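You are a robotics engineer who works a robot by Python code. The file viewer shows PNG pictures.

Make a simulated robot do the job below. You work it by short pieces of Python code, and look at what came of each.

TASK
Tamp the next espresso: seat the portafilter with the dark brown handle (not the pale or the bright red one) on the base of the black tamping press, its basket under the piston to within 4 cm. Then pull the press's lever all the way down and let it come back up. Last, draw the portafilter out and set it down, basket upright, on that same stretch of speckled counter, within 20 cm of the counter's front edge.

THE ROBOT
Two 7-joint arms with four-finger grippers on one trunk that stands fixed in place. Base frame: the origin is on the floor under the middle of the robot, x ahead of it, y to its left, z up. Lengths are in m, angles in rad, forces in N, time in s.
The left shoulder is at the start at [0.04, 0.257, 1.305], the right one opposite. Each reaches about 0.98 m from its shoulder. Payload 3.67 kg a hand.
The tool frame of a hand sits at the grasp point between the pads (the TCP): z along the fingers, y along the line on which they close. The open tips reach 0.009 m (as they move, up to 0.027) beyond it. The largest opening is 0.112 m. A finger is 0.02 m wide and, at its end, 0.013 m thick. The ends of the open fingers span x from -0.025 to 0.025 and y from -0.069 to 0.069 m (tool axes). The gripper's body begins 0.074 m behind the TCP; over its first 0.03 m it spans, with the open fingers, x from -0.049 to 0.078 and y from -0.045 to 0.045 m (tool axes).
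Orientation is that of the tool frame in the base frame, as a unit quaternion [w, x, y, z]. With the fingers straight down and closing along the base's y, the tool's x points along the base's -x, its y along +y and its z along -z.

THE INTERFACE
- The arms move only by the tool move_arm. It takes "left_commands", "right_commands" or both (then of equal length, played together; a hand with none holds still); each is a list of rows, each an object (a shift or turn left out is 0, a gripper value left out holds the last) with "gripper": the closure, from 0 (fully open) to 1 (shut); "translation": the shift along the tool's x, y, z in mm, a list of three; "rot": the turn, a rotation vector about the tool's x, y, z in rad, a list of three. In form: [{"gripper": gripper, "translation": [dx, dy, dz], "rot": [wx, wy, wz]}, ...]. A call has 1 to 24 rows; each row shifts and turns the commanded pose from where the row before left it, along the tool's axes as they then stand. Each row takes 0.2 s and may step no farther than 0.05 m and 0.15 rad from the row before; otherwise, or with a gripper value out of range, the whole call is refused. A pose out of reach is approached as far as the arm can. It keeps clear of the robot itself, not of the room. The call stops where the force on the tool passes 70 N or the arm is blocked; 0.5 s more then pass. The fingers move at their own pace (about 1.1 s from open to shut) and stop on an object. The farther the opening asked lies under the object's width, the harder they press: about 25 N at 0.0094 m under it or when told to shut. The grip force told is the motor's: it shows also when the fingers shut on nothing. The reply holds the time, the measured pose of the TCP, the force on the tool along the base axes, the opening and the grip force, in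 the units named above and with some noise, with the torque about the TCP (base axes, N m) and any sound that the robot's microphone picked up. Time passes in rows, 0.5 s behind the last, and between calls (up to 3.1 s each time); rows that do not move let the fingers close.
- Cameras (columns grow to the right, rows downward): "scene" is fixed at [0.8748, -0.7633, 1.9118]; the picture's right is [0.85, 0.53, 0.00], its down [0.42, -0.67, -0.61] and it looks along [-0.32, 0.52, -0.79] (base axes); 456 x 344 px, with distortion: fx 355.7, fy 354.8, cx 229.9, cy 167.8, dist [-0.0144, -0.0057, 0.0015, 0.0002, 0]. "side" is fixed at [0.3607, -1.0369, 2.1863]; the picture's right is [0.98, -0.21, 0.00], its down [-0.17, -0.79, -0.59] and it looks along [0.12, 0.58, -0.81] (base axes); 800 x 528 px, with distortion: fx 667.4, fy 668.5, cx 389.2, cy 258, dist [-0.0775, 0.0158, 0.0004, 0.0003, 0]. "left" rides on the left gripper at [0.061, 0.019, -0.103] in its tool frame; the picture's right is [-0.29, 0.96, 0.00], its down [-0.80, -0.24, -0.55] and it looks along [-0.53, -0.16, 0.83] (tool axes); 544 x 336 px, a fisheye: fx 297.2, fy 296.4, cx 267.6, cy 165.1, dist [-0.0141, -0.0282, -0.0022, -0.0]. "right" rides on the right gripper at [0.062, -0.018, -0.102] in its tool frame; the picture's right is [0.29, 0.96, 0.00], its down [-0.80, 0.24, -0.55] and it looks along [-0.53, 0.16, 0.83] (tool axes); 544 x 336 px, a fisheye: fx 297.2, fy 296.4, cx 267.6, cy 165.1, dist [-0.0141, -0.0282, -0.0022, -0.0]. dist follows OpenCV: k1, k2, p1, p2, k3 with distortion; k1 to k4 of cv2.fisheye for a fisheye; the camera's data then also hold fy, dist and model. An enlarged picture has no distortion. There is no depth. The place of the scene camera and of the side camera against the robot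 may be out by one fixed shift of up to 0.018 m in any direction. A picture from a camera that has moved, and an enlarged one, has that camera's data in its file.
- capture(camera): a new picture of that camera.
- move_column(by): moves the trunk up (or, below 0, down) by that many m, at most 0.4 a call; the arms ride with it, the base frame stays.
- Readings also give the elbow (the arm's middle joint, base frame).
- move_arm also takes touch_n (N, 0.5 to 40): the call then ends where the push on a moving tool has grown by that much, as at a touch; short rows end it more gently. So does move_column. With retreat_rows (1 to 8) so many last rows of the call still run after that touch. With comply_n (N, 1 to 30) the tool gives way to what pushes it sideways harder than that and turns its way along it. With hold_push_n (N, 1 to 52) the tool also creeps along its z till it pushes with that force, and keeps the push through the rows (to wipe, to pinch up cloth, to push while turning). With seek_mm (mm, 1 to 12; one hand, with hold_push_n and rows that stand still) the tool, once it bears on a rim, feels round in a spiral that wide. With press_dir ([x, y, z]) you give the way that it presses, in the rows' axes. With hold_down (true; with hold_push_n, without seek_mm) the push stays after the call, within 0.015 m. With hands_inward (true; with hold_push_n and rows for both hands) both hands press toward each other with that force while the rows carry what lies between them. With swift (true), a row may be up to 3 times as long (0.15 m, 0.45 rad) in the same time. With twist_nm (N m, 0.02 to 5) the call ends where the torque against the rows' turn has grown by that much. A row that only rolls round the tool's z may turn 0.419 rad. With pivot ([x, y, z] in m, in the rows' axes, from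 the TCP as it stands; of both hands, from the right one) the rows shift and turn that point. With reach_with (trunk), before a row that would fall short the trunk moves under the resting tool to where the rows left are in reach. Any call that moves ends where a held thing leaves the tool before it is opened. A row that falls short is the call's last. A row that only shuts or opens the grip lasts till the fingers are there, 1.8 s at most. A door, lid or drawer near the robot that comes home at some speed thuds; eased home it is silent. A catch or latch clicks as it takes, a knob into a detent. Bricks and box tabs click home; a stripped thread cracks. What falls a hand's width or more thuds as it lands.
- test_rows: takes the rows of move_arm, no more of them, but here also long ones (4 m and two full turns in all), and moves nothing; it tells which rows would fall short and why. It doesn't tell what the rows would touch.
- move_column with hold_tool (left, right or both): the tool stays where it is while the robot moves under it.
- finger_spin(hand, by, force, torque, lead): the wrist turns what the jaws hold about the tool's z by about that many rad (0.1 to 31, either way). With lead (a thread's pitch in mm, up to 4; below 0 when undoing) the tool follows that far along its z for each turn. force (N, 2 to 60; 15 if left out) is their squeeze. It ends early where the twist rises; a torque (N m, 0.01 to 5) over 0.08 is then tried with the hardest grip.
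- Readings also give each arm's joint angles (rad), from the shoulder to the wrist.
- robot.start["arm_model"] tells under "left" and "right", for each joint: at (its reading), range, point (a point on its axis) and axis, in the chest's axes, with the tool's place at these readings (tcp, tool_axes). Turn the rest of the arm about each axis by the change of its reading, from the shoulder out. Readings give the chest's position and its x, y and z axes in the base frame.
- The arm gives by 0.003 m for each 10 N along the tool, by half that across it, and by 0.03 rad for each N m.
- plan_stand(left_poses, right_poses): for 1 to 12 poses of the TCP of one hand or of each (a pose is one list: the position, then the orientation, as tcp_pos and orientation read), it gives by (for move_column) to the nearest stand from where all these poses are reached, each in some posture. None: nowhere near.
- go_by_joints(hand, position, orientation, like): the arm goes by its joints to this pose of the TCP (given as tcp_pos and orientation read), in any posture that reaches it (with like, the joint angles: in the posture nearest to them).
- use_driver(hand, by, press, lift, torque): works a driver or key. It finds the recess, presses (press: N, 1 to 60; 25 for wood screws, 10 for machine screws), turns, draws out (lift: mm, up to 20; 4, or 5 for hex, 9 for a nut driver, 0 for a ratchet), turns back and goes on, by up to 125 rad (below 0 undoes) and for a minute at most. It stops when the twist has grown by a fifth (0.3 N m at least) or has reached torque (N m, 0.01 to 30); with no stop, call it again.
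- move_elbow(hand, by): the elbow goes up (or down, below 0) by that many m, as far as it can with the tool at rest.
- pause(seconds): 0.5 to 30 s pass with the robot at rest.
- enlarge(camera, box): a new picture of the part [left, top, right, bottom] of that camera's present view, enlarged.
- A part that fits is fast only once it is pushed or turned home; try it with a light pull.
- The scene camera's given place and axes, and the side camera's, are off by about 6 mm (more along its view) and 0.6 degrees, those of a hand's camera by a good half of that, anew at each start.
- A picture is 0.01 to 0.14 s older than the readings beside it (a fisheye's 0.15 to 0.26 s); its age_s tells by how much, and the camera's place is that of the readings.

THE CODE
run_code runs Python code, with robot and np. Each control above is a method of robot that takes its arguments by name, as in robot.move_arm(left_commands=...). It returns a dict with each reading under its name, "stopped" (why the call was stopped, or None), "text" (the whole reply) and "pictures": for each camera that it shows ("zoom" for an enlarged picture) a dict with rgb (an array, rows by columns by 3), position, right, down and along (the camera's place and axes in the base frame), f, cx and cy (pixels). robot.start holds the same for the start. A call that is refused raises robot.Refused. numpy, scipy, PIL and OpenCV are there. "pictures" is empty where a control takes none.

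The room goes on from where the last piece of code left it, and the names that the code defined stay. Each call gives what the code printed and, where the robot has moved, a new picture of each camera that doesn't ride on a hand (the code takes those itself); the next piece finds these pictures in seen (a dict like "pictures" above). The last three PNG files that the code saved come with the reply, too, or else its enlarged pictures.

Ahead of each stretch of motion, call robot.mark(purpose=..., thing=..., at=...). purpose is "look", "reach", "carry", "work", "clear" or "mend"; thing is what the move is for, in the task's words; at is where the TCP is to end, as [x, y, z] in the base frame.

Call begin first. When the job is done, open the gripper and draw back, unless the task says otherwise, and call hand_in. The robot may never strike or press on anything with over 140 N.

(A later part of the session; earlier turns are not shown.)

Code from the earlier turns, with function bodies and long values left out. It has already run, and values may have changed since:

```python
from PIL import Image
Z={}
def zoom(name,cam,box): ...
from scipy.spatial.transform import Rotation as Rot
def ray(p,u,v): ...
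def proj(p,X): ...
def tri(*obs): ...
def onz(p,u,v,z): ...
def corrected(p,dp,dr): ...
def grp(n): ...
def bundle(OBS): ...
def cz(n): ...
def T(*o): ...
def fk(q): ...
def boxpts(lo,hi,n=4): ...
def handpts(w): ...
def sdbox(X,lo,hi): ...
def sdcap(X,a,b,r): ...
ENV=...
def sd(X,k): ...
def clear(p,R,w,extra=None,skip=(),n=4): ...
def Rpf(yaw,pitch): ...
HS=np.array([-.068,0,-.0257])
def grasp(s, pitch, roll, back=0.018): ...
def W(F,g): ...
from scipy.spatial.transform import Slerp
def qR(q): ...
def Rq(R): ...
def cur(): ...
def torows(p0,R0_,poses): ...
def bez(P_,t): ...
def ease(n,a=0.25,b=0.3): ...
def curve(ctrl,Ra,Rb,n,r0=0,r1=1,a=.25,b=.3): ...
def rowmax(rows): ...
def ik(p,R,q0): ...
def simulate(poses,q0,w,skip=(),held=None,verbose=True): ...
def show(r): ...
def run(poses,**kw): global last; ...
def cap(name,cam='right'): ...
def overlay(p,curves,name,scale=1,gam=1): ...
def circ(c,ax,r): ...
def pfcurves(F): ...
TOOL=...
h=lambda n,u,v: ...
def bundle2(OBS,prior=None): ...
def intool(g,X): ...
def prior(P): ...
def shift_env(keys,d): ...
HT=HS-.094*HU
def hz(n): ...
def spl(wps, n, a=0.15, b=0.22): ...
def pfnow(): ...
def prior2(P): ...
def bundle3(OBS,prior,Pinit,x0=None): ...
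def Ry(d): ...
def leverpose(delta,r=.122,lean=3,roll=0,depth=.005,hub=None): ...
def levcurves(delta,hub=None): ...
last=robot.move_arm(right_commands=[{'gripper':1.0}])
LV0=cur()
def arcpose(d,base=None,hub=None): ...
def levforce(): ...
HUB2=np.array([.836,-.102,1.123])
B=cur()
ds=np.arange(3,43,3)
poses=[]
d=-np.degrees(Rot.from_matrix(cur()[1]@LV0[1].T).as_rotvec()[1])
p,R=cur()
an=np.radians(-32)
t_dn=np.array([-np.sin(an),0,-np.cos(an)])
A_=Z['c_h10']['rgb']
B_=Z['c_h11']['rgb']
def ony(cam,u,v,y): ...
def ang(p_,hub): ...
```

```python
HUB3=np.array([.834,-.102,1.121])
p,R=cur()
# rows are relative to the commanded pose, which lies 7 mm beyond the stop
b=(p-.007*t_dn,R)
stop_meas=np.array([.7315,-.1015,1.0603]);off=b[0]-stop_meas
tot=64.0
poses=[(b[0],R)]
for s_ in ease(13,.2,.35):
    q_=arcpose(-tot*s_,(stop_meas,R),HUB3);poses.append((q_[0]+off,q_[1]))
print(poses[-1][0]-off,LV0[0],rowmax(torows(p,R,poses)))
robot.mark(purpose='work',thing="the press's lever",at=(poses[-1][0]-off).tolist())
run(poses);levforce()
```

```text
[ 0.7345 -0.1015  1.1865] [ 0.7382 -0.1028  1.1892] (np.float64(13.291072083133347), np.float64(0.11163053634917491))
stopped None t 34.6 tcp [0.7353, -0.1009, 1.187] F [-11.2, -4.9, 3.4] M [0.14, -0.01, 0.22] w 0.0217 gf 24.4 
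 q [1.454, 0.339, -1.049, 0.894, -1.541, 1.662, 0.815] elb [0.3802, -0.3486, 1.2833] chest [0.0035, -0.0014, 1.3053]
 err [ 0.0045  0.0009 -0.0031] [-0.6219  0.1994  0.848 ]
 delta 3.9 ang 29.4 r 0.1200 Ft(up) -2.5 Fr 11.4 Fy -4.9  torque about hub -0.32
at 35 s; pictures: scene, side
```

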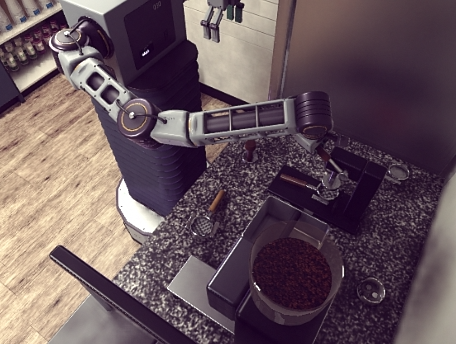

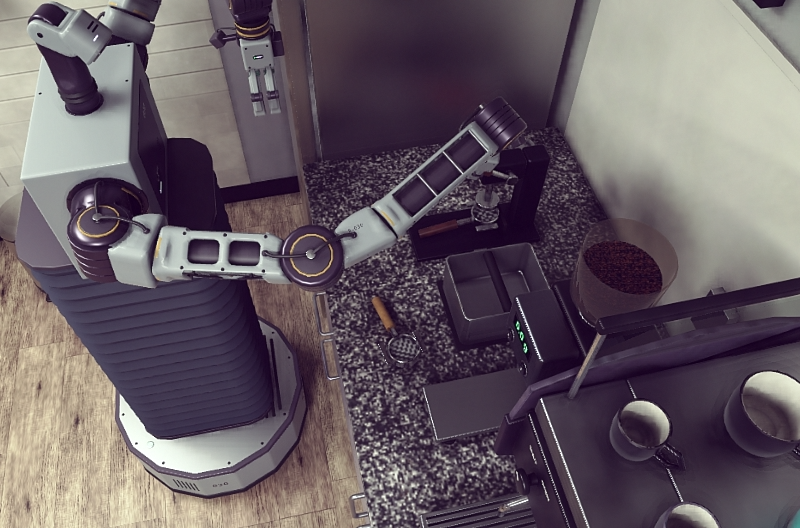

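```python
zoom('s_h12','side',[405,180,525,259]);zoom('c_h12','scene',[270,160,350,221])
PFS=(np.array([.8108,-.0578,.9698]),Rpf(0,0))
overlay(cz('s_h12'),pfcurves(PFS),'s_h12',1,.7);overlay(cz('c_h12'),pfcurves(PFS),'c_h12',2,.7)
ENV['lever']=('c',[.716,-.102,1.202],[.84,-.102,1.126],.013)
ENV['red']=('c',[.82,.13,.91],[.98,.156,.935],.015)
print('red tip',onz(cz('s_h10'),228,145,.91))
G2=grasp(.033,22,0,.017)
pg,Rg=W(PFS,G2);print(pg,clear(pg,Rg,.05))
p1,R=cur()
sl=Slerp([0,1],Rot.from_matrix([R,Rg]))
ppre=pg-.06*Rg[:,2]
wp=[list(p1)+[0],[.695,-.104,1.213,0.02],[.648,-.10,1.20,.25],[.635,-.075,1.13,.75],[.66,-.06,1.06,1],list(ppre)+[1]]
dn=[(x[:3],sl(np.clip(x[3],0,1)).as_matrix()) for x in spl(wp,15,.2,.25)]
print(rowmax(torows(p1,R,dn)))
q=simulate(dn+[(pg,Rg)],last['right_joint angles'],.056)
SET=(np.array([.54,.165,.955]),Rpf(48,0))
wp=[list(PFS[0])+[0,0],[.785,-.0578,.980,0,0],[.742,-.045,.988,4,0],[.70,.03,.995,20,0],[.62,.125,.992,40,0],[.55,.162,.975,48,0],list(SET[0]+[0,0,.008])+[48,0]]
fp=[(x[:3],Rpf(x[3],x[4])) for x in spl(wp,20,.25,.25)]
out=[W(f,G2) for f in fp]
simulate(out,q,.022,held=G2,skip=('pfb','pfh'))
print(robot.test_rows(right_commands=torows(p1,R,dn[::2]+[(pg,Rg)]+out[1::2]))['text'])
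```

```text
s_h12 (525, 800, 3) 4421.9 -104.1 517.9
c_h12 (347, 456, 3) 2015.2 -226.4 44.5
red tip [0.8202 0.1524 0.91  ]
[ 0.7041 -0.0578  0.9531] [(0.0063, 'fing', 'pbase'), (0.0143, 'fing', 'pfh'), (0.0193, 'fing', 'counter'), (0.0353, 'wrist', 'lever')]
(np.float64(25.511824398238268), np.float64(0.12240705344130316))
0 [ 0.73  -0.102  1.192] [ 1.46  0.34 -1.05  0.89 -1.54  1.67  0.82] err0.000 elb [ 0.38 -0.35  1.28] [(0.015, 'fing', 'lever'), (0.0304, 'fing', 'head')]
1 [ 0.719 -0.103  1.201] [ 1.45  0.37 -1.04  0.97 -1.53  1.68  0.86] err0.000 elb [ 0.38 -0.36  1.28] [(0.0149, 'fing', 'lever'), (0.045, 'fing', 'head')]
2 [ 0.7   -0.104  1.212] [ 1.44  0.42 -1.03  1.08 -1.52  1.69  0.92] err0.000 elb [ 0.37 -0.38  1.28] [(0.0148, 'fing', 'lever'), (0.0661, 'fing', 'head')]
3 [ 0.674 -0.104  1.213] [ 1.42  0.49 -1.03  1.25 -1.53  1.68  0.99] err0.000 elb [ 0.36 -0.4   1.27] [(0.0144, 'fing', 'lever'), (0.0726, 'body', 'lever')]
4 [ 0.651 -0.101  1.203] [ 1.4   0.54 -1.06  1.4  -1.58  1.67  1.03] err0.000 elb [ 0.35 -0.42  1.27] [(0.0291, 'fing', 'lever'), (0.0715, 'body', 'lever')]
5 [ 0.637 -0.094  1.183] [ 1.39  0.57 -1.1   1.53 -1.67  1.64  1.06] err0.000 elb [ 0.35 -0.42  1.26] [(0.0439, 'fing', 'lever'), (0.0671, 'cam', 'lever')]
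6 [ 0.632 -0.085  1.16 ] [ 1.38  0.57 -1.16  1.6  -1.78  1.61  1.07] err0.000 elb [ 0.35 -0.42  1.26] [(0.049, 'cam', 'lever'), (0.0566, 'fing', 'lever')]
7 [ 0.634 -0.077  1.136] [ 1.38  0.56 -1.22  1.63 -1.88  1.58  1.08] err0.000 elb [ 0.35 -0.42  1.25] [(0.0334, 'cam', 'lever'), (0.0596, 'fing', 'lever')]
8 [ 0.639 -0.07   1.112] [ 1.37  0.54 -1.28  1.64 -1.97  1.55  1.08] err0.000 elb [ 0.35 -0.41  1.25] [(0.0242, 'cam', 'lever'), (0.0598, 'body', 'lever')]
9 [ 0.648 -0.064  1.089] [ 1.36  0.51 -1.33  1.63 -2.05  1.52  1.08] err0.000 elb [ 0.35 -0.4   1.24] [(0.0246, 'cam', 'lever'), (0.0626, 'body', 'lever')]
10 [ 0.658 -0.061  1.065] [ 1.34  0.49 -1.36  1.59 -2.1   1.49  1.07] err0.000 elb [ 0.36 -0.4   1.24] [(0.0315, 'cam', 'lever'), (0.0624, 'body', 'lever')]
11 [ 0.667 -0.059  1.043] [ 1.32  0.47 -1.38  1.55 -2.13  1.45  1.06] err0.000 elb [ 0.36 -0.39  1.23] [(0.0334, 'cam', 'lever'), (0.0619, 'body', 'lever')]
12 [ 0.674 -0.058  1.026] [ 1.3   0.46 -1.39  1.51 -2.14  1.42  1.05] err0.000 elb [ 0.36 -0.38  1.22] [(0.0367, 'cam', 'lever'), (0.0575, 'wrist', 'lever')]
13 [ 0.679 -0.058  1.015] [ 1.29  0.44 -1.4   1.48 -2.15  1.4   1.04] err0.000 elb [ 0.36 -0.38  1.22] [(0.0407, 'cam', 'lever'), (0.0481, 'fing', 'pfh')]
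14 [ 0.682 -0.058  1.009] [ 1.29  0.44 -1.41  1.47 -2.16  1.38  1.04] err0.000 elb [ 0.36 -0.38  1.22] [(0.0424, 'fing', 'pfh'), (0.0432, 'cam', 'lever')]
15 [ 0.704 -0.058  0.953] [ 1.23  0.38 -1.44  1.32 -2.19  1.28  0.99] err0.000 elb [ 0.36 -0.36  1.2 ] [(0.007, 'fing', 'pbase'), (0.0171, 'fing', 'pfh')]
0 [ 0.699 -0.058  0.955] [ 1.23  0.39 -1.44  1.35 -2.2   1.29  1.01] err0.000 elb [ 0.36 -0.36  1.2 ] [(0.0036, 'pf', 'pbase'), (0.0077, 'pf', 'stop')]
1 [ 0.69  -0.058  0.959] [ 1.23  0.41 -1.44  1.39 -2.2   1.3   1.03] err0.000 elb [ 0.36 -0.37  1.2 ] [(0.0075, 'pf', 'pbase'), (0.0119, 'fing', 'pbase')]
2 [ 0.676 -0.058  0.964] [ 1.23  0.44 -1.44  1.45 -2.2   1.32  1.05] err0.000 elb [ 0.35 -0.38  1.2 ] [(0.0126, 'pf', 'pbase'), (0.0165, 'fing', 'pbase')]
3 [ 0.659 -0.057  0.968] [ 1.23  0.47 -1.44  1.53 -2.21  1.34  1.07] err0.000 elb [ 0.35 -0.39  1.2 ] [(0.0165, 'pf', 'pbase'), (0.0185, 'pf', 'piston')]
4 [ 0.638 -0.053  0.971] [ 1.23  0.5  -1.45  1.61 -2.21  1.35  1.08] err0.000 elb [ 0.35 -0.4   1.2 ] [(0.0156, 'pf', 'piston'), (0.0196, 'pf', 'pbase')]
5 [ 0.621 -0.044  0.974] [ 1.23  0.52 -1.45  1.67 -2.2   1.34  1.05] err0.000 elb [ 0.34 -0.4   1.2 ] [(0.0224, 'pf', 'pbase'), (0.0245, 'pf', 'piston')]
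6 [ 0.611 -0.031  0.976] [ 1.23  0.51 -1.46  1.69 -2.19  1.33  0.99] err0.000 elb [ 0.34 -0.4   1.2 ] [(0.0183, 'pf', 'tamper'), (0.0247, 'pf', 'pbase')]
7 [ 0.604 -0.017  0.978] [ 1.23  0.5  -1.46  1.7  -2.18  1.32  0.93] err0.000 elb [ 0.35 -0.4   1.2 ] [(0.0105, 'pf', 'tamper'), (0.0263, 'pf', 'pbase')]
8 [ 0.598 -0.002  0.978] [ 1.24  0.48 -1.47  1.7  -2.16  1.3   0.87] err0.000 elb [ 0.35 -0.39  1.2 ] [(0.0054, 'pf', 'tamper'), (0.0309, 'pf', 'pbase')]
9 [0.589 0.012 0.978] [ 1.24  0.47 -1.47  1.71 -2.15  1.28  0.82] err0.000 elb [ 0.35 -0.39  1.2 ] [(0.0022, 'pf', 'tamper'), (0.031, 'fing', 'tamper')]
10 [0.579 0.025 0.978] [ 1.24  0.46 -1.48  1.72 -2.14  1.27  0.77] err0.000 elb [ 0.35 -0.39  1.2 ] [(0.0018, 'pf', 'tamper'), (0.0276, 'fing', 'tamper')]
11 [0.566 0.037 0.977] [ 1.23  0.45 -1.49  1.74 -2.13  1.26  0.73] err0.000 elb [ 0.35 -0.38  1.2 ] [(0.0052, 'pf', 'tamper'), (0.0243, 'fing', 'tamper')]
12 [0.551 0.048 0.976] [ 1.23  0.44 -1.5   1.76 -2.13  1.26  0.7 ] err0.000 elb [ 0.35 -0.38  1.2 ] [(0.0123, 'pf', 'tamper'), (0.0207, 'fing', 'tamper')]
13 [0.536 0.058 0.975] [ 1.23  0.44 -1.51  1.79 -2.12  1.25  0.68] err0.000 elb [ 0.35 -0.38  1.2 ] [(0.0187, 'fing', 'tamper'), (0.0223, 'pf', 'tamper')]
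14 [0.519 0.067 0.975] [ 1.23  0.43 -1.51  1.82 -2.12  1.25  0.66] err0.000 elb [ 0.35 -0.38  1.19] [(0.0208, 'fing', 'tamper'), (0.0345, 'pf', 'tamper')]
15 [0.502 0.074 0.972] [ 1.22  0.43 -1.53  1.85 -2.13  1.25  0.65] err0.000 elb [ 0.35 -0.38  1.19] [(0.0258, 'fing', 'tamper'), (0.0333, 'pf', 'counter')]
16 [0.489 0.079 0.966] [ 1.21  0.43 -1.54  1.87 -2.15  1.25  0.65] err0.000 elb [ 0.35 -0.37  1.19] [(0.0274, 'pf', 'counter'), (0.0314, 'fing', 'tamper')]
17 [0.478 0.083 0.958] [ 1.2   0.42 -1.55  1.89 -2.17  1.24  0.67] err0.000 elb [ 0.35 -0.37  1.18] [(0.0194, 'pf', 'counter'), (0.0238, 'fing', 'counter')]
18 [0.472 0.085 0.951] [ 1.19  0.42 -1.56  1.89 -2.19  1.24  0.68] err0.000 elb [ 0.35 -0.37  1.18] [(0.012, 'pf', 'counter'), (0.0164, 'fing', 'counter')]
19 [0.469 0.086 0.946] [ 1.18  0.42 -1.57  1.89 -2.2   1.23  0.69] err0.000 elb [ 0.35 -0.37  1.18] [(0.0075, 'pf', 'counter'), (0.0119, 'fing', 'counter')]
every row is in reach
at 35 s; pictures: scene, side, s_h12.png, c_h12.png
```

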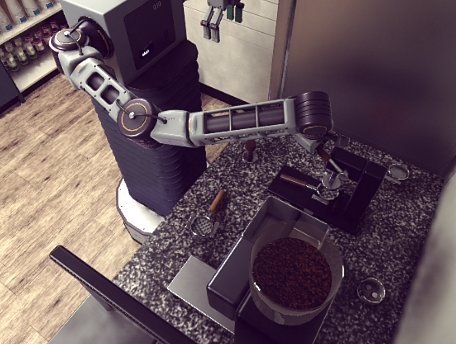

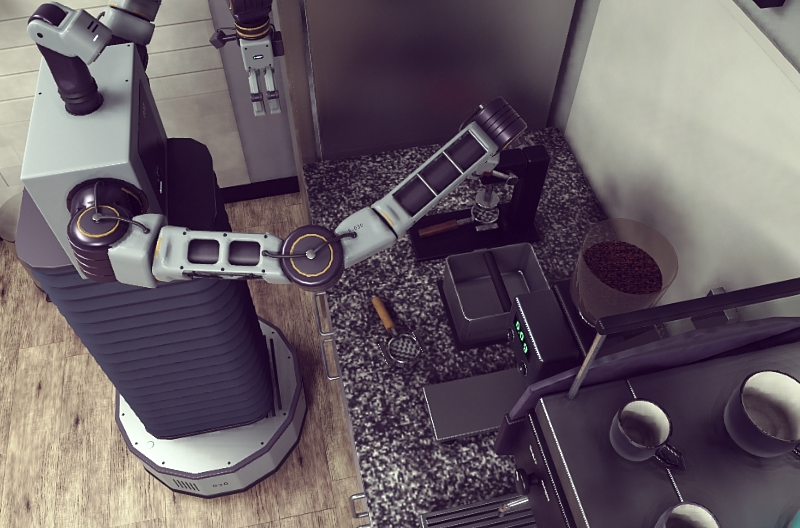

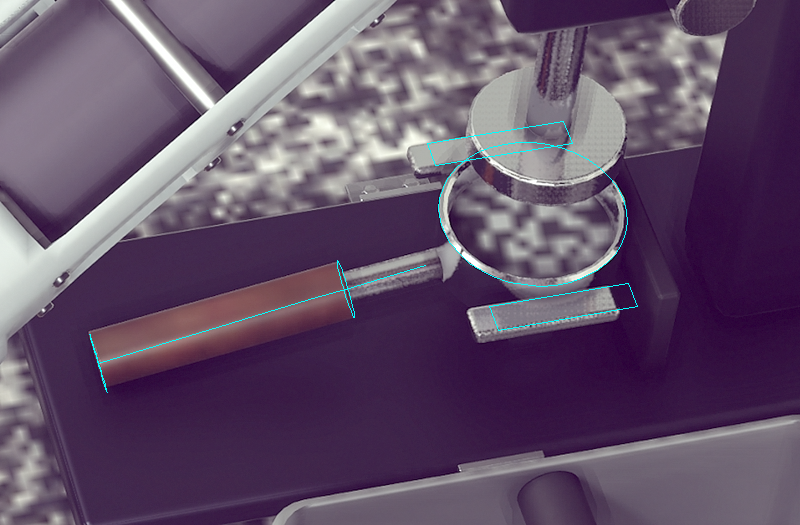

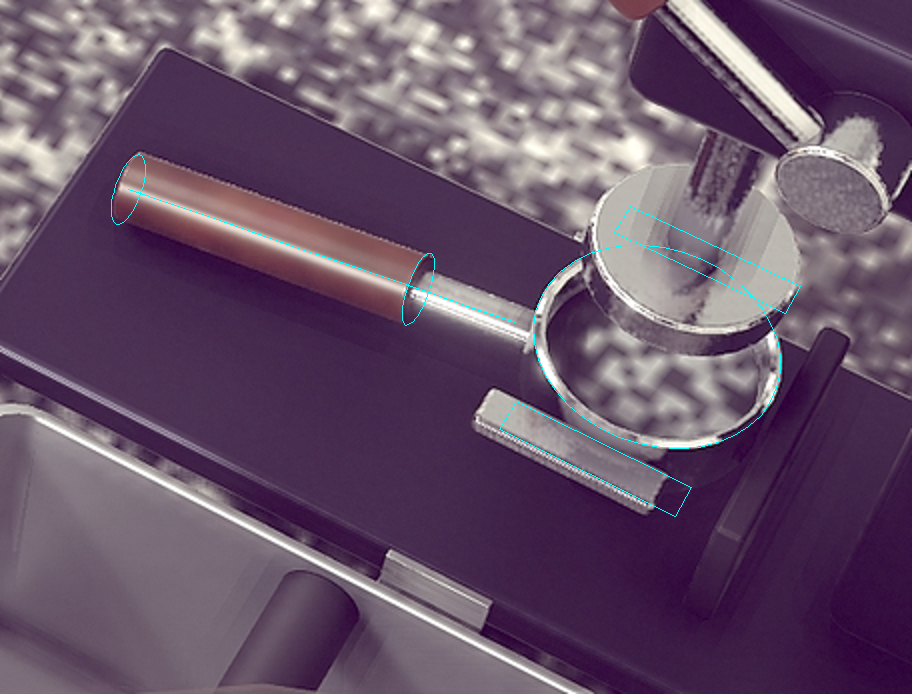

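```python
p,R=cur()
robot.mark(purpose='clear',thing="the press's lever",at=(p+[-.004,-.002,.001]).tolist())
last=robot.move_arm(right_commands=[{'gripper':.5,'translation':(R.T@np.array([-4.,-2,1])).tolist()},{'gripper':.5}]);show(last)
p1,R=cur()
sl=Slerp([0,1],Rot.from_matrix([R,Rg]))
wp=[list(p1)+[0],[.695,-.104,1.213,0.02],[.646,-.10,1.20,.25],[.630,-.074,1.13,.75],[.657,-.059,1.06,1],list(ppre)+[1],list(pg-.012*Rg[:,2])+[1]]
dn=[(x[:3],sl(np.clip(x[3],0,1)).as_matrix()) for x in spl(wp,18,.17,.3)]
print(rowmax(torows(p1,R,dn)),sorted([clear(*e,.056,None,(),1)[0] for e in dn])[:6])
robot.mark(purpose='reach',thing='portafilter with the dark brown handle',at=pg.tolist())
run(dn)
TOOL['r13']=cur();zoom('r13_a','right',[170,20,420,270]);overlay(hz('r13_a'),pfcurves(PFS),'r13_a',2,.6)
print(intool('r13',PFS[0]+HS),intool('r13',PFS[0]+HT))
zoom('s_h13','side',[440,130,573,218])
A_=Z['s_lever']['rgb'];B_=Z['s_h13']['rgb']
Image.fromarray(np.dstack([A_.mean(2),B_.mean(2),B_.mean(2)]).astype(np.uint8)).save('s_diff.png')
```

```text
stopped None t 35.9 tcp [0.7349, -0.1008, 1.1842] F [0.6, 0.4, 0.6] M [-0.01, 0.0, -0.02] w 0.0561 gf 0.0 
 q [1.449, 0.351, -1.049, 0.916, -1.539, 1.663, 0.836] elb [0.3783, -0.3516, 1.2825] chest [0.0062, -0.0001, 1.3066]
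(np.float64(25.255582596891763), np.float64(0.12142996061577847)) [(0.0134, 'fing', 'lever'), (0.0138, 'fing', 'lever'), (0.0144, 'fing', 'lever'), (0.0147, 'fing', 'lever'), (0.0168, 'fing', 'pfh'), (0.0171, 'fing', 'pfh')]
stopped None t 40.0 tcp [0.6992, -0.0581, 0.9636] F [-0.2, 0.1, -0.2] M [0.0, -0.01, -0.01] w 0.0561 gf 0.1 
 q [1.237, 0.414, -1.426, 1.393, -2.199, 1.306, 1.018] elb [0.359, -0.3687, 1.2024] chest [0.0062, 0.0013, 1.3055]
 err [-0.0004 -0.0003 -0.0007] [ 0.2469 -0.1477 -0.0688]
r13_a (544, 544, 3) 533.6 203.0 323.0
[ 0.033  -0.0003  0.0345] [-0.0594 -0.0001  0.0176]
s_h13 (525, 800, 3) 3935.4 -296.7 760.2
at 40 s; pictures: scene, side, r13_a.png, s_h13.png, s_diff.png
```

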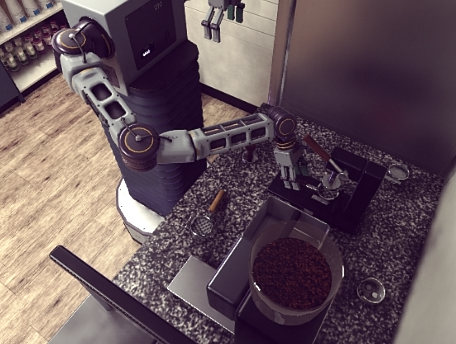

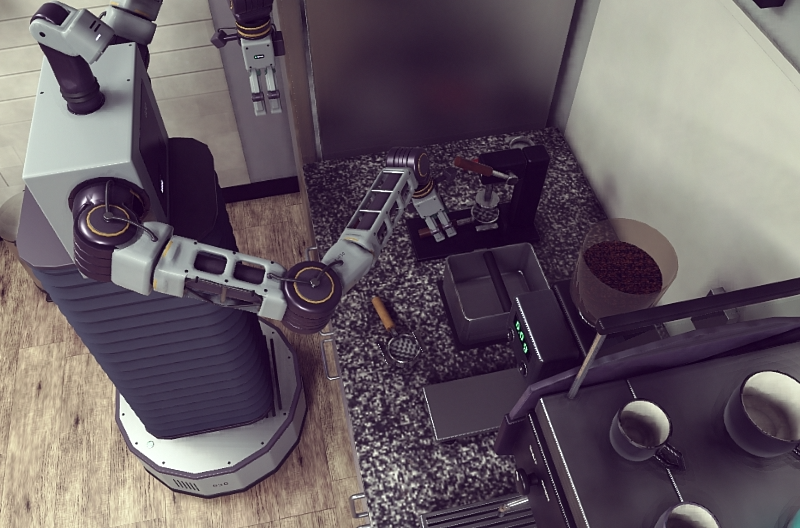

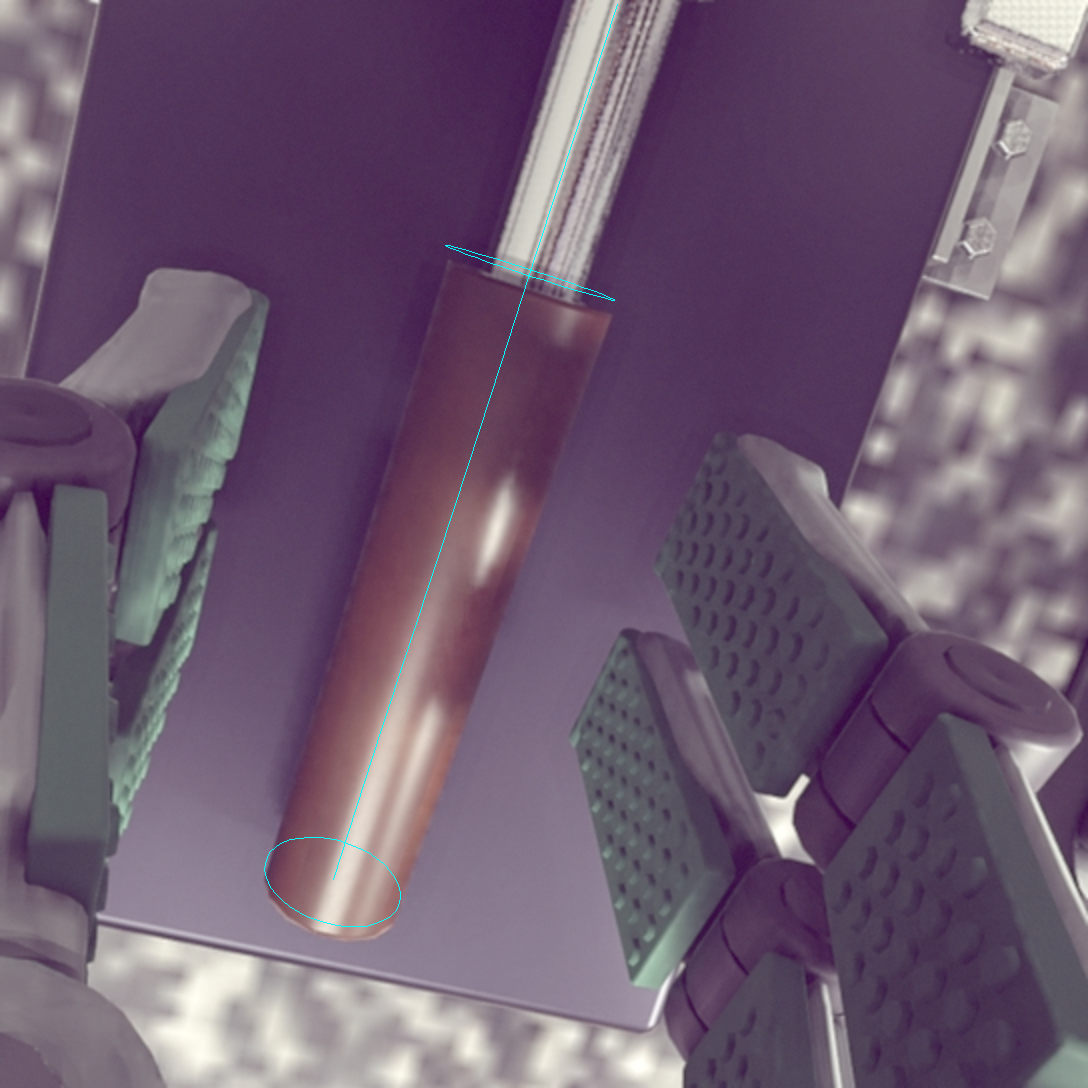

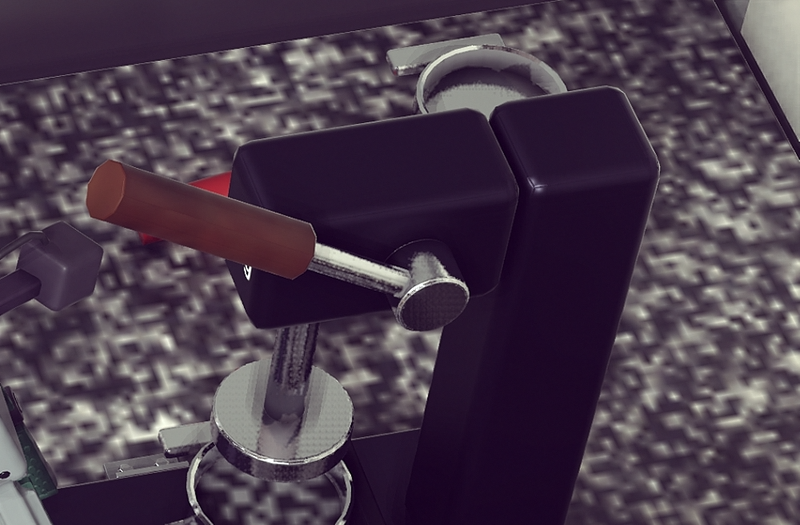

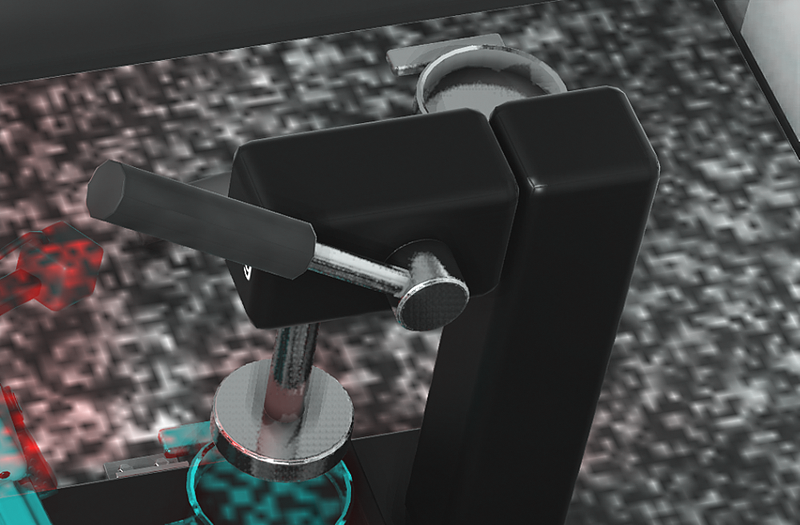

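```python
robot.mark(purpose='reach',thing='portafilter with the dark brown handle',at=pg.tolist())
last=robot.move_arm(right_commands=[{'translation':[0,0,8],'gripper':.55},{'translation':[0,0,4.5],'gripper':.62},{'gripper':1.0},{'gripper':1.0}]);show(last)
TOOL['r14']=cur();zoom('r14_a','right',[170,20,420,270]);overlay(hz('r14_a'),pfcurves(PFS),'r14_a',2,.6)
print(intool('r14',PFS[0]+HS),intool('r14',PFS[0]+HT))
p,R=cur();G=(PFS[1].T@(p-PFS[0]),PFS[1].T@R)
SET=(np.array([.545,.16,.955]),Rpf(42,0))
wp=[list(PFS[0])+[0,0],[.79,-.0578,.979,0,0],[.742,-.045,.988,0,0],[.718,.04,1.01,3,0],[.655,.13,1.012,20,0],[.57,.16,.99,39,0],list(SET[0]+[0,0,.012])+[42,0]]
fp=[(x[:3],Rpf(x[3],x[4])) for x in spl(wp,21,.28,.25)]
out=[W(f,G) for f in fp]
print(rowmax(torows(p,R,out)))
simulate(out,last['right_joint angles'],.022,held=G,skip=('pfb','pfh'))
print(robot.test_rows(right_commands=torows(p,R,out))['text'])
```

```text
stopped None t 42.3 tcp [0.7034, -0.0572, 0.9534] F [0.0, -0.5, 0.8] M [0.01, 0.06, 0.0] w 0.0217 gf 24.8 
 q [1.227, 0.396, -1.429, 1.354, -2.197, 1.288, 1.0] elb [0.358, -0.3603, 1.2] chest [0.0064, 0.0012, 1.3055]
r14_a (544, 544, 3) 533.6 203.0 323.0
[0.0332 0.0007 0.0232] [-0.0594  0.0007  0.007 ]
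(np.float64(24.300133246493647), np.float64(0.09683393384221155))
0 [ 0.698 -0.057  0.956] [ 1.23  0.39 -1.43  1.35 -2.19  1.29  1.  ] err0.000 elb [ 0.36 -0.36  1.2 ] [(0.0038, 'pf', 'pbase'), (0.0074, 'pf', 'stop')]
1 [ 0.69  -0.057  0.96 ] [ 1.23  0.41 -1.43  1.39 -2.2   1.31  1.02] err0.000 elb [ 0.36 -0.37  1.2 ] [(0.0077, 'pf', 'pbase'), (0.0124, 'fing', 'pbase')]
2 [ 0.678 -0.057  0.964] [ 1.23  0.43 -1.43  1.44 -2.2   1.32  1.04] err0.000 elb [ 0.35 -0.38  1.2 ] [(0.0124, 'pf', 'pbase'), (0.0166, 'fing', 'pbase')]
3 [ 0.662 -0.055  0.967] [ 1.23  0.45 -1.43  1.51 -2.21  1.35  1.08] err0.000 elb [ 0.35 -0.38  1.2 ] [(0.0157, 'pf', 'pbase'), (0.0193, 'pf', 'piston')]
4 [ 0.643 -0.049  0.97 ] [ 1.22  0.47 -1.44  1.58 -2.22  1.37  1.13] err0.000 elb [ 0.35 -0.39  1.2 ] [(0.0165, 'pf', 'piston'), (0.0185, 'pf', 'pbase')]
5 [ 0.626 -0.034  0.975] [ 1.22  0.46 -1.44  1.62 -2.23  1.4   1.17] err0.000 elb [ 0.35 -0.39  1.2 ] [(0.0185, 'pf', 'piston'), (0.0231, 'pf', 'pbase')]
6 [ 0.618 -0.012  0.981] [ 1.23  0.42 -1.44  1.62 -2.23  1.43  1.2 ] err0.000 elb [ 0.36 -0.37  1.2 ] [(0.0239, 'pf', 'tamper'), (0.0272, 'pf', 'piston')]
7 [0.614 0.01  0.988] [ 1.24  0.37 -1.44  1.6  -2.23  1.44  1.2 ] err0.000 elb [ 0.36 -0.35  1.2 ] [(0.0307, 'pf', 'tamper'), (0.0325, 'pf', 'piston')]
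8 [0.611 0.032 0.993] [ 1.25  0.32 -1.44  1.57 -2.23  1.45  1.2 ] err0.000 elb [ 0.37 -0.34  1.2 ] [(0.0412, 'pf', 'piston'), (0.0428, 'pf', 'tamper')]
9 [0.605 0.052 0.996] [ 1.25  0.28 -1.45  1.56 -2.22  1.45  1.18] err0.000 elb [ 0.37 -0.33  1.2 ] [(0.0542, 'pf', 'tamper'), (0.0559, 'fing', 'tamper')]
10 [0.595 0.068 0.998] [ 1.26  0.26 -1.45  1.57 -2.22  1.44  1.16] err0.000 elb [ 0.37 -0.32  1.2 ] [(0.0588, 'fing', 'tamper'), (0.0588, 'pf', 'counter')]
11 [0.581 0.081 0.998] [ 1.26  0.25 -1.46  1.59 -2.21  1.43  1.13] err0.000 elb [ 0.37 -0.32  1.2 ] [(0.0587, 'pf', 'counter'), (0.0598, 'fing', 'tamper')]
12 [0.565 0.09  0.997] [ 1.25  0.26 -1.47  1.63 -2.21  1.42  1.08] err0.000 elb [ 0.37 -0.32  1.2 ] [(0.0575, 'pf', 'counter'), (0.059, 'fing', 'tamper')]
13 [0.548 0.095 0.995] [ 1.25  0.28 -1.48  1.68 -2.2   1.4   1.03] err0.000 elb [ 0.37 -0.32  1.2 ] [(0.0559, 'pf', 'counter'), (0.0567, 'fing', 'tamper')]
14 [0.53  0.097 0.993] [ 1.24  0.3  -1.49  1.74 -2.19  1.38  0.97] err0.000 elb [ 0.37 -0.33  1.2 ] [(0.0535, 'pf', 'counter'), (0.0536, 'fing', 'tamper')]
15 [0.511 0.096 0.988] [ 1.24  0.33 -1.5   1.79 -2.18  1.35  0.9 ] err0.000 elb [ 0.36 -0.34  1.19] [(0.0488, 'pf', 'counter'), (0.0505, 'fing', 'tamper')]
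16 [0.496 0.094 0.98 ] [ 1.23  0.35 -1.52  1.84 -2.18  1.33  0.86] err0.000 elb [ 0.36 -0.35  1.19] [(0.0413, 'pf', 'counter'), (0.046, 'fing', 'counter')]
17 [0.483 0.092 0.971] [ 1.21  0.37 -1.54  1.87 -2.19  1.31  0.83] err0.000 elb [ 0.36 -0.36  1.19] [(0.0319, 'pf', 'counter'), (0.0366, 'fing', 'counter')]
18 [0.474 0.091 0.962] [ 1.2   0.38 -1.55  1.88 -2.21  1.3   0.83] err0.000 elb [ 0.35 -0.36  1.18] [(0.0227, 'pf', 'counter'), (0.0274, 'fing', 'counter')]
19 [0.468 0.089 0.955] [ 1.19  0.39 -1.56  1.9  -2.22  1.29  0.82] err0.000 elb [ 0.35 -0.36  1.18] [(0.0157, 'pf', 'counter'), (0.0204, 'fing', 'counter')]
20 [0.465 0.089 0.951] [ 1.19  0.39 -1.57  1.9  -2.23  1.28  0.82] err0.000 elb [ 0.35 -0.36  1.18] [(0.0115, 'pf', 'counter'), (0.0162, 'fing', 'counter')]
every row is in reach
at 42 s; pictures: scene, side, r14_a.png
```

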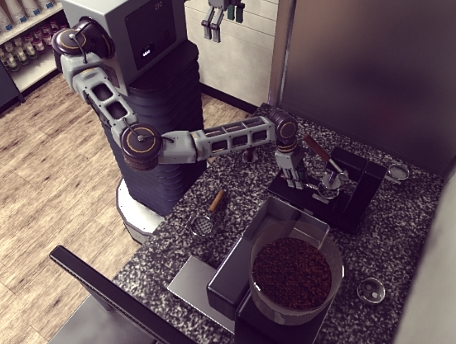

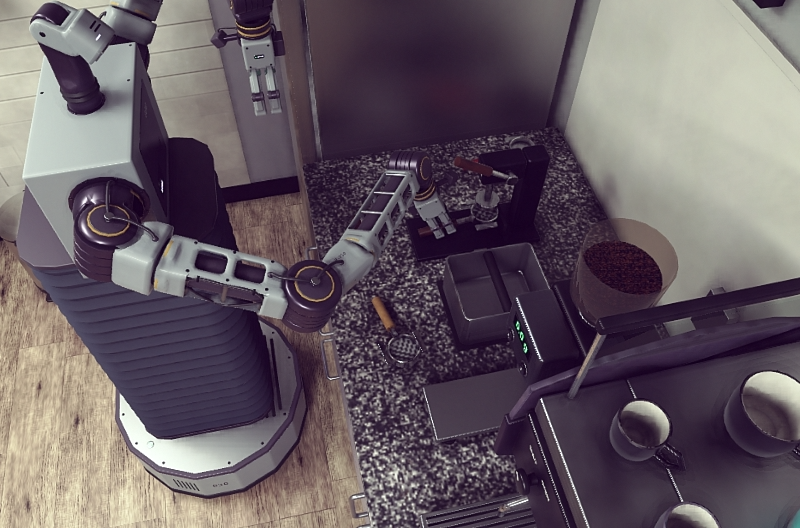

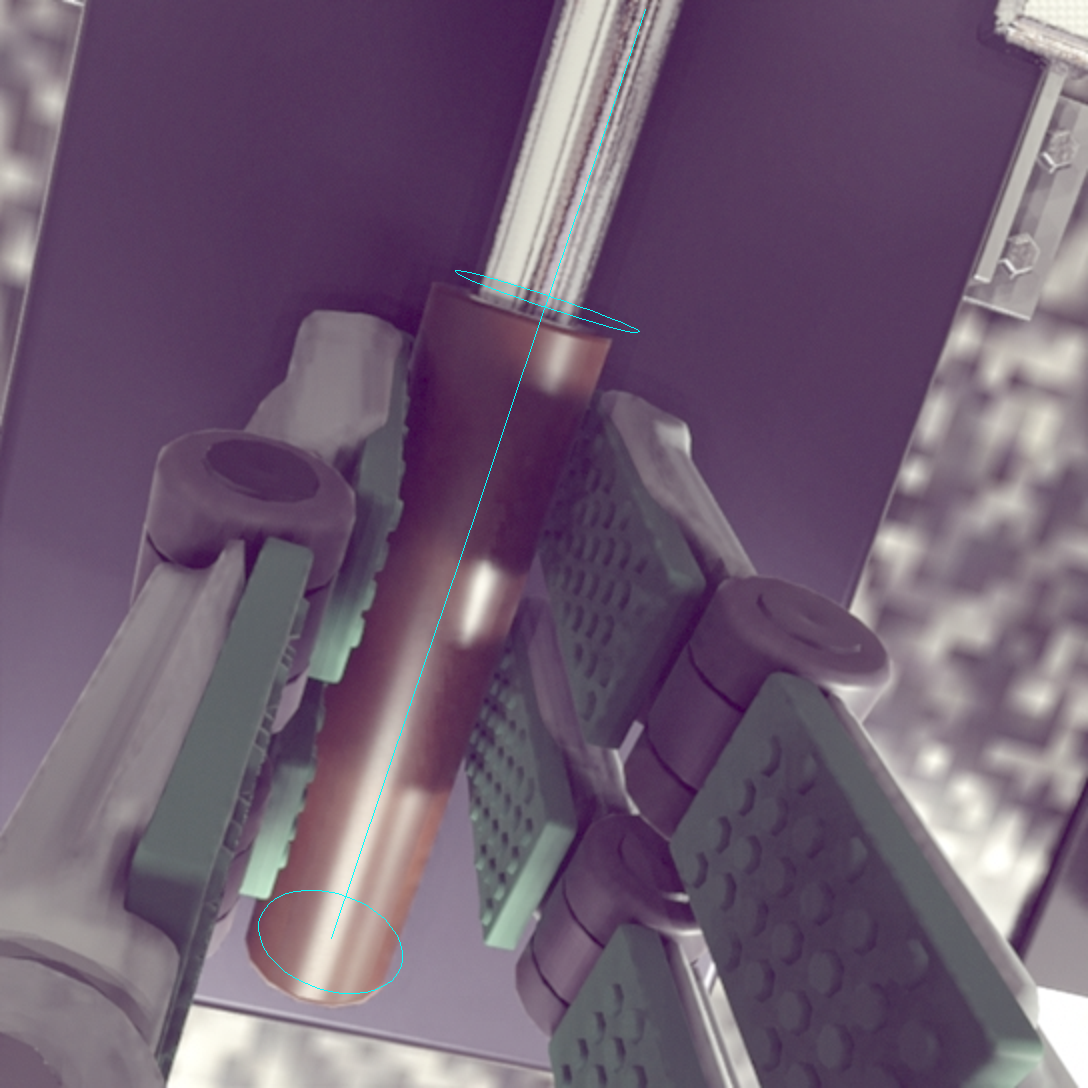

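```python
robot.mark(purpose='carry',thing='portafilter with the dark brown handle',at=W(SET,G)[0].tolist())
run(out)
F=pfnow();print(F[0])
TOOL['r15']=cur();zoom('r15_a','right',[170,20,420,270]);overlay(hz('r15_a'),pfcurves(F),'r15_a',2,.6)
zoom('s_h15','side',[290,130,440,229]);overlay(cz('s_h15'),pfcurves(F),'s_h15',1,.7)
zoom('c_h15','scene',[220,70,330,153]);overlay(cz('c_h15'),pfcurves(F),'c_h15',2,.7)
```

```text
stopped None t 46.9 tcp [0.465, 0.0891, 0.9491] F [-0.4, 0.9, -4.7] M [-0.28, 0.27, -0.01] w 0.0217 gf 24.8 
 q [1.183, 0.401, -1.578, 1.92, -2.241, 1.283, 0.834] elb [0.353, -0.3636, 1.1792] chest [0.0052, 0.001, 1.3068]
 err [ 0.0002  0.0005 -0.0015] [-0.3032 -0.0388  0.2117]
[0.5449 0.1609 0.9652]
r15_a (544, 544, 3) 533.6 203.0 323.0
s_h15 (525, 800, 3) 3520.7 528.4 677.4
c_h15 (347, 456, 3) 1470.0 41.0 407.3
at 47 s; pictures: scene, side, r15_a.png, s_h15.png, c_h15.png
```

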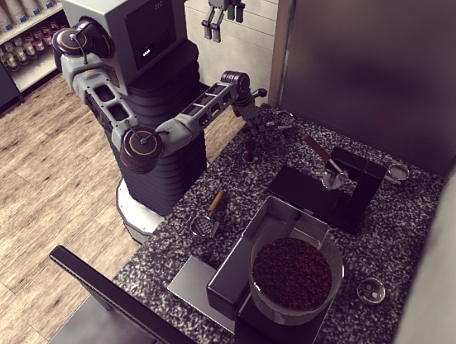

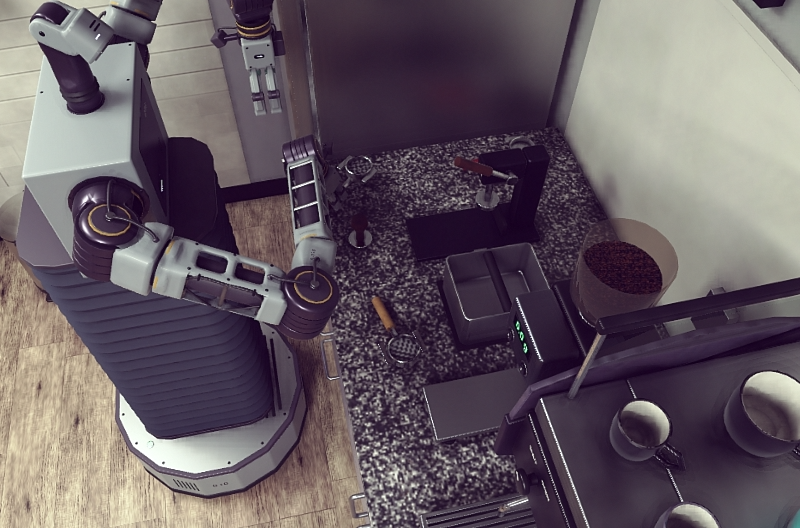

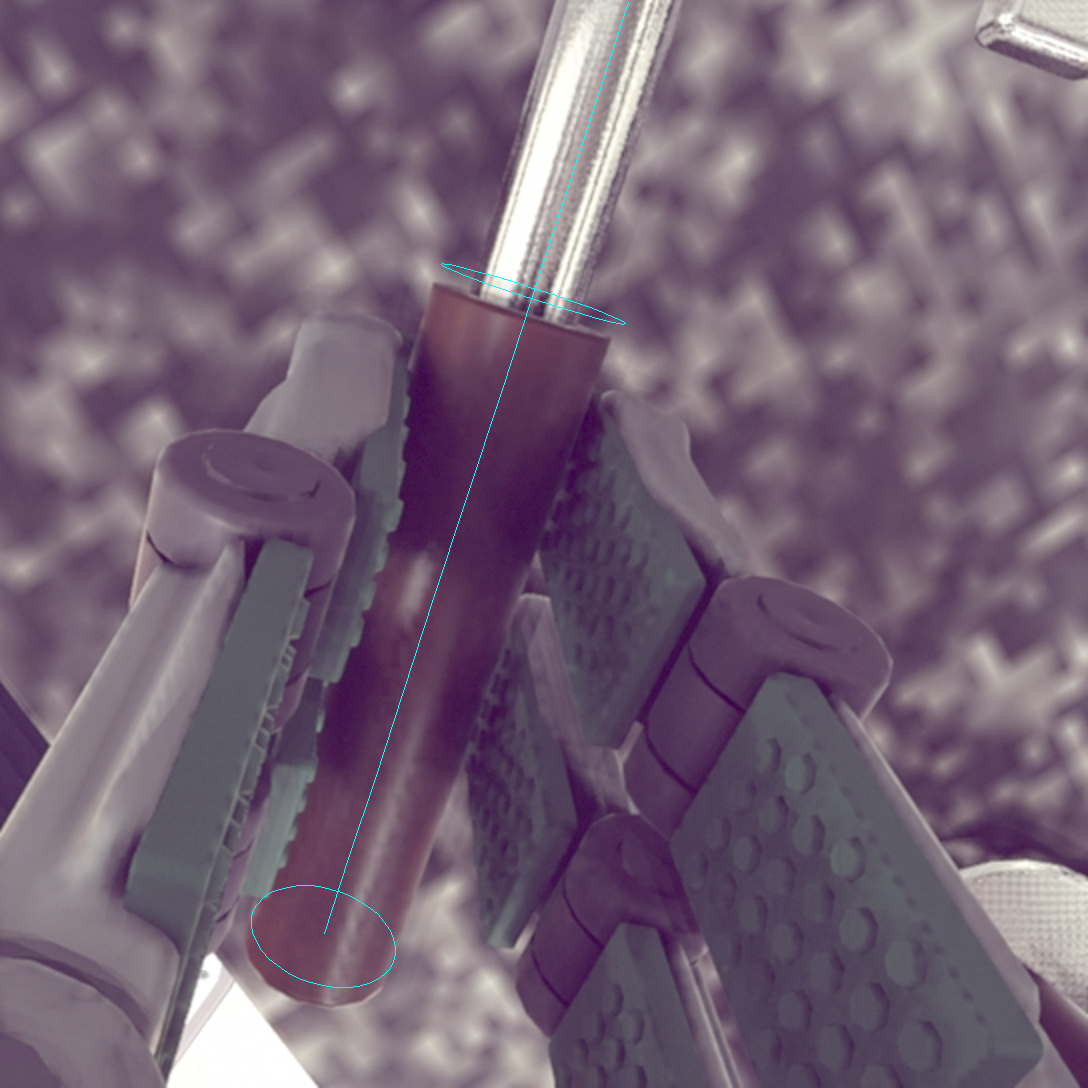

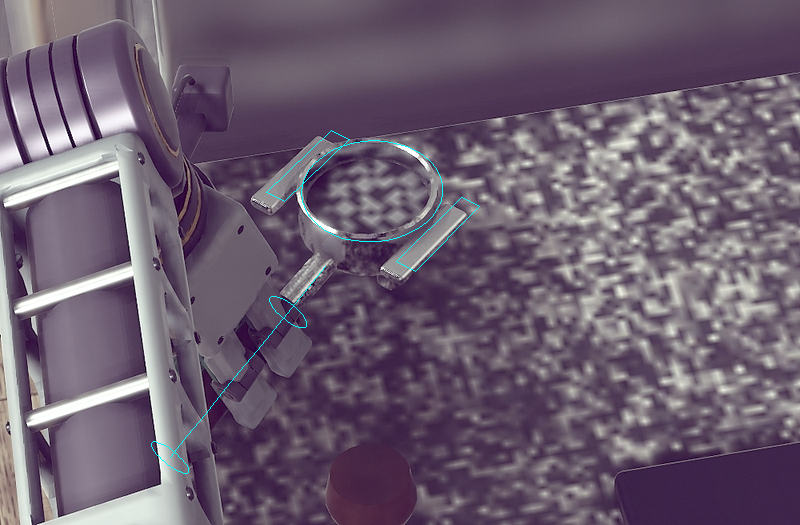

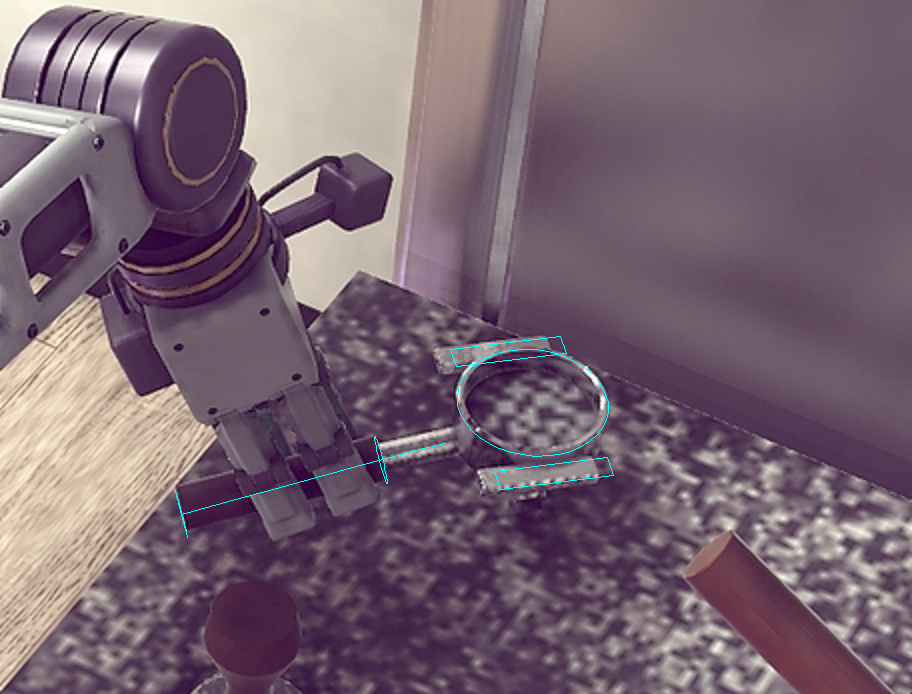

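```python
p,R=cur()
zs=[-.003,-.0055,-.0075,-.009,-.0105,-.012,-.0135,-.015,-.0165]
poses=[(p+[.002*min(i+1,2),0,z],R) for i,z in enumerate(zs)]
robot.mark(purpose='carry',thing='portafilter with the dark brown handle',at=(p+[.004,0,-.01]).tolist())
run(poses,touch_n=4);print(pfnow()[0])
```

```text
stopped stopped in row 9 (right hand): the force on the tool changed by as much as was asked; the commanded pose now lies on the row's line, as far along as the tool got t 49.1 tcp [0.4682, 0.0887, 0.9372] F [-0.7, 0.5, -3.8] M [-0.14, 0.22, 0.03] w 0.0217 gf 25.4 
 q [1.168, 0.403, -1.588, 1.906, -2.269, 1.255, 0.829] elb [0.3489, -0.3665, 1.1742] chest [0.0051, 0.0009, 1.3067]
 err [-0.0008 -0.0004  0.0046] [ 0.6472 -0.7381  0.039 ]
[0.5479 0.1604 0.9551]
at 49 s; pictures: scene, side
```

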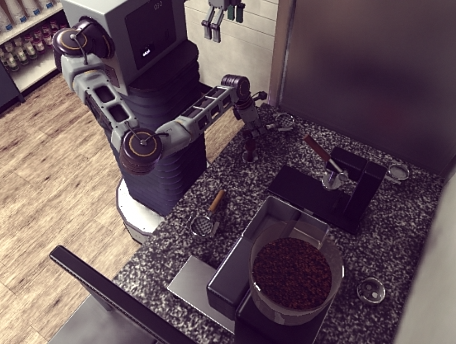

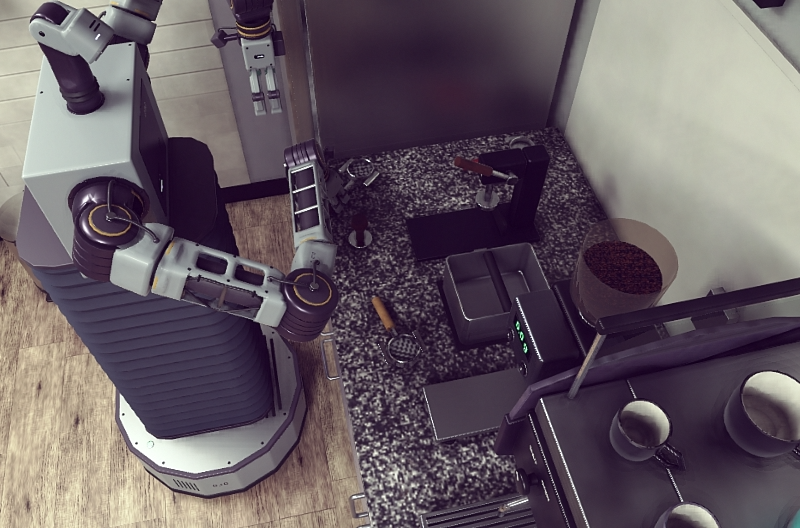

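```python
FIN=pfnow()
p,R=cur()
pe=np.array([.45,-.15,1.12]);Re=Rot.from_euler('z',-15,degrees=True).as_matrix()@R
ret=curve([p,p-.075*R[:,2],[.43,.02,1.04],[.44,-.06,1.07],pe],R,Re,12,.3,1,.3,.3)
print(rowmax(torows(p,R,ret)))
simulate(ret,last['right_joint angles'],.056,skip=('pfb','pfh'))
ret=[(a_,b_,.5 if i<4 else 0) for i,(a_,b_) in enumerate(ret)]
print([clear(e[0],e[1],.112,None,('pfb','pfh'),1) for e in ret[4:]])
print(robot.test_rows(right_commands=torows(p,R,ret))['text'])
```

```text
(np.float64(34.945483786847014), np.float64(0.0517348011610858))
0 [0.466 0.086 0.946] [ 1.18  0.41 -1.58  1.91 -2.25  1.26  0.82] err0.000 elb [ 0.35 -0.37  1.18] [(0.0125, 'fing', 'counter'), (0.031, 'fing', 'tamper')]
1 [0.461 0.08  0.961] [ 1.19  0.43 -1.56  1.95 -2.23  1.29  0.83] err0.000 elb [ 0.35 -0.37  1.18] [(0.0282, 'fing', 'counter'), (0.0297, 'fing', 'tamper')]
2 [0.454 0.067 0.983] [ 1.22  0.47 -1.54  2.01 -2.2   1.32  0.83] err0.000 elb [ 0.35 -0.39  1.19] [(0.0275, 'fing', 'tamper'), (0.0498, 'fing', 'counter')]
3 [0.446 0.046 1.008] [ 1.24  0.53 -1.51  2.09 -2.16  1.35  0.83] err0.000 elb [ 0.34 -0.41  1.2 ] [(0.0285, 'fing', 'tamper'), (0.0322, 'wrist', 'lefthand')]
4 [0.441 0.019 1.03 ] [ 1.26  0.61 -1.48  2.17 -2.12  1.37  0.84] err0.000 elb [ 0.33 -0.43  1.21] [(0.0139, 'wrist', 'lefthand'), (0.0278, 'fing', 'tamper')]
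5 [ 0.44  -0.011  1.048] [ 1.28  0.7  -1.44  2.23 -2.08  1.4   0.85] err0.000 elb [ 0.32 -0.46  1.22] [(0.0105, 'wrist', 'lefthand'), (0.0406, 'fing', 'tamper')]
6 [ 0.44  -0.042  1.064] [ 1.29  0.79 -1.41  2.28 -2.04  1.41  0.86] err0.000 elb [ 0.3  -0.48  1.23] [(0.0217, 'wrist', 'lefthand'), (0.0612, 'fing', 'tamper')]
7 [ 0.442 -0.073  1.08 ] [ 1.31  0.87 -1.37  2.32 -1.99  1.42  0.86] err0.000 elb [ 0.28 -0.51  1.25] [(0.042, 'wrist', 'lefthand'), (0.0785, 'flange', 'lefthand')]
8 [ 0.445 -0.104  1.095] [ 1.32  0.96 -1.34  2.35 -1.95  1.43  0.85] err0.000 elb [ 0.26 -0.53  1.26] [(0.0664, 'wrist', 'lefthand'), (0.09, 'cam', 'lefthand')]
9 [ 0.447 -0.126  1.107] [ 1.33  1.03 -1.31  2.37 -1.9   1.43  0.83] err0.000 elb [ 0.24 -0.54  1.26] [(0.0867, 'wrist', 'lefthand'), (0.0979, 'cam', 'lefthand')]
10 [ 0.449 -0.142  1.116] [ 1.34  1.07 -1.29  2.37 -1.87  1.43  0.8 ] err0.000 elb [ 0.23 -0.55  1.27] [(0.101, 'wrist', 'lefthand'), (0.1065, 'cam', 'lefthand')]
11 [ 0.45 -0.15  1.12] [ 1.35  1.09 -1.28  2.38 -1.86  1.43  0.79] err0.000 elb [ 0.22 -0.56  1.27] [(0.1087, 'wrist', 'lefthand'), (0.1118, 'cam', 'lefthand')]
[[(0.0139, 'wrist', 'lefthand')], [(0.0105, 'wrist', 'lefthand')], [(0.0217, 'wrist', 'lefthand')], [(0.042, 'wrist', 'lefthand')], [(0.0664, 'wrist', 'lefthand')], [(0.0867, 'wrist', 'lefthand')], [(0.101, 'wrist', 'lefthand')], [(0.1087, 'wrist', 'lefthand')]]
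every row is in reach
at 49 s; pictures: scene, side
```

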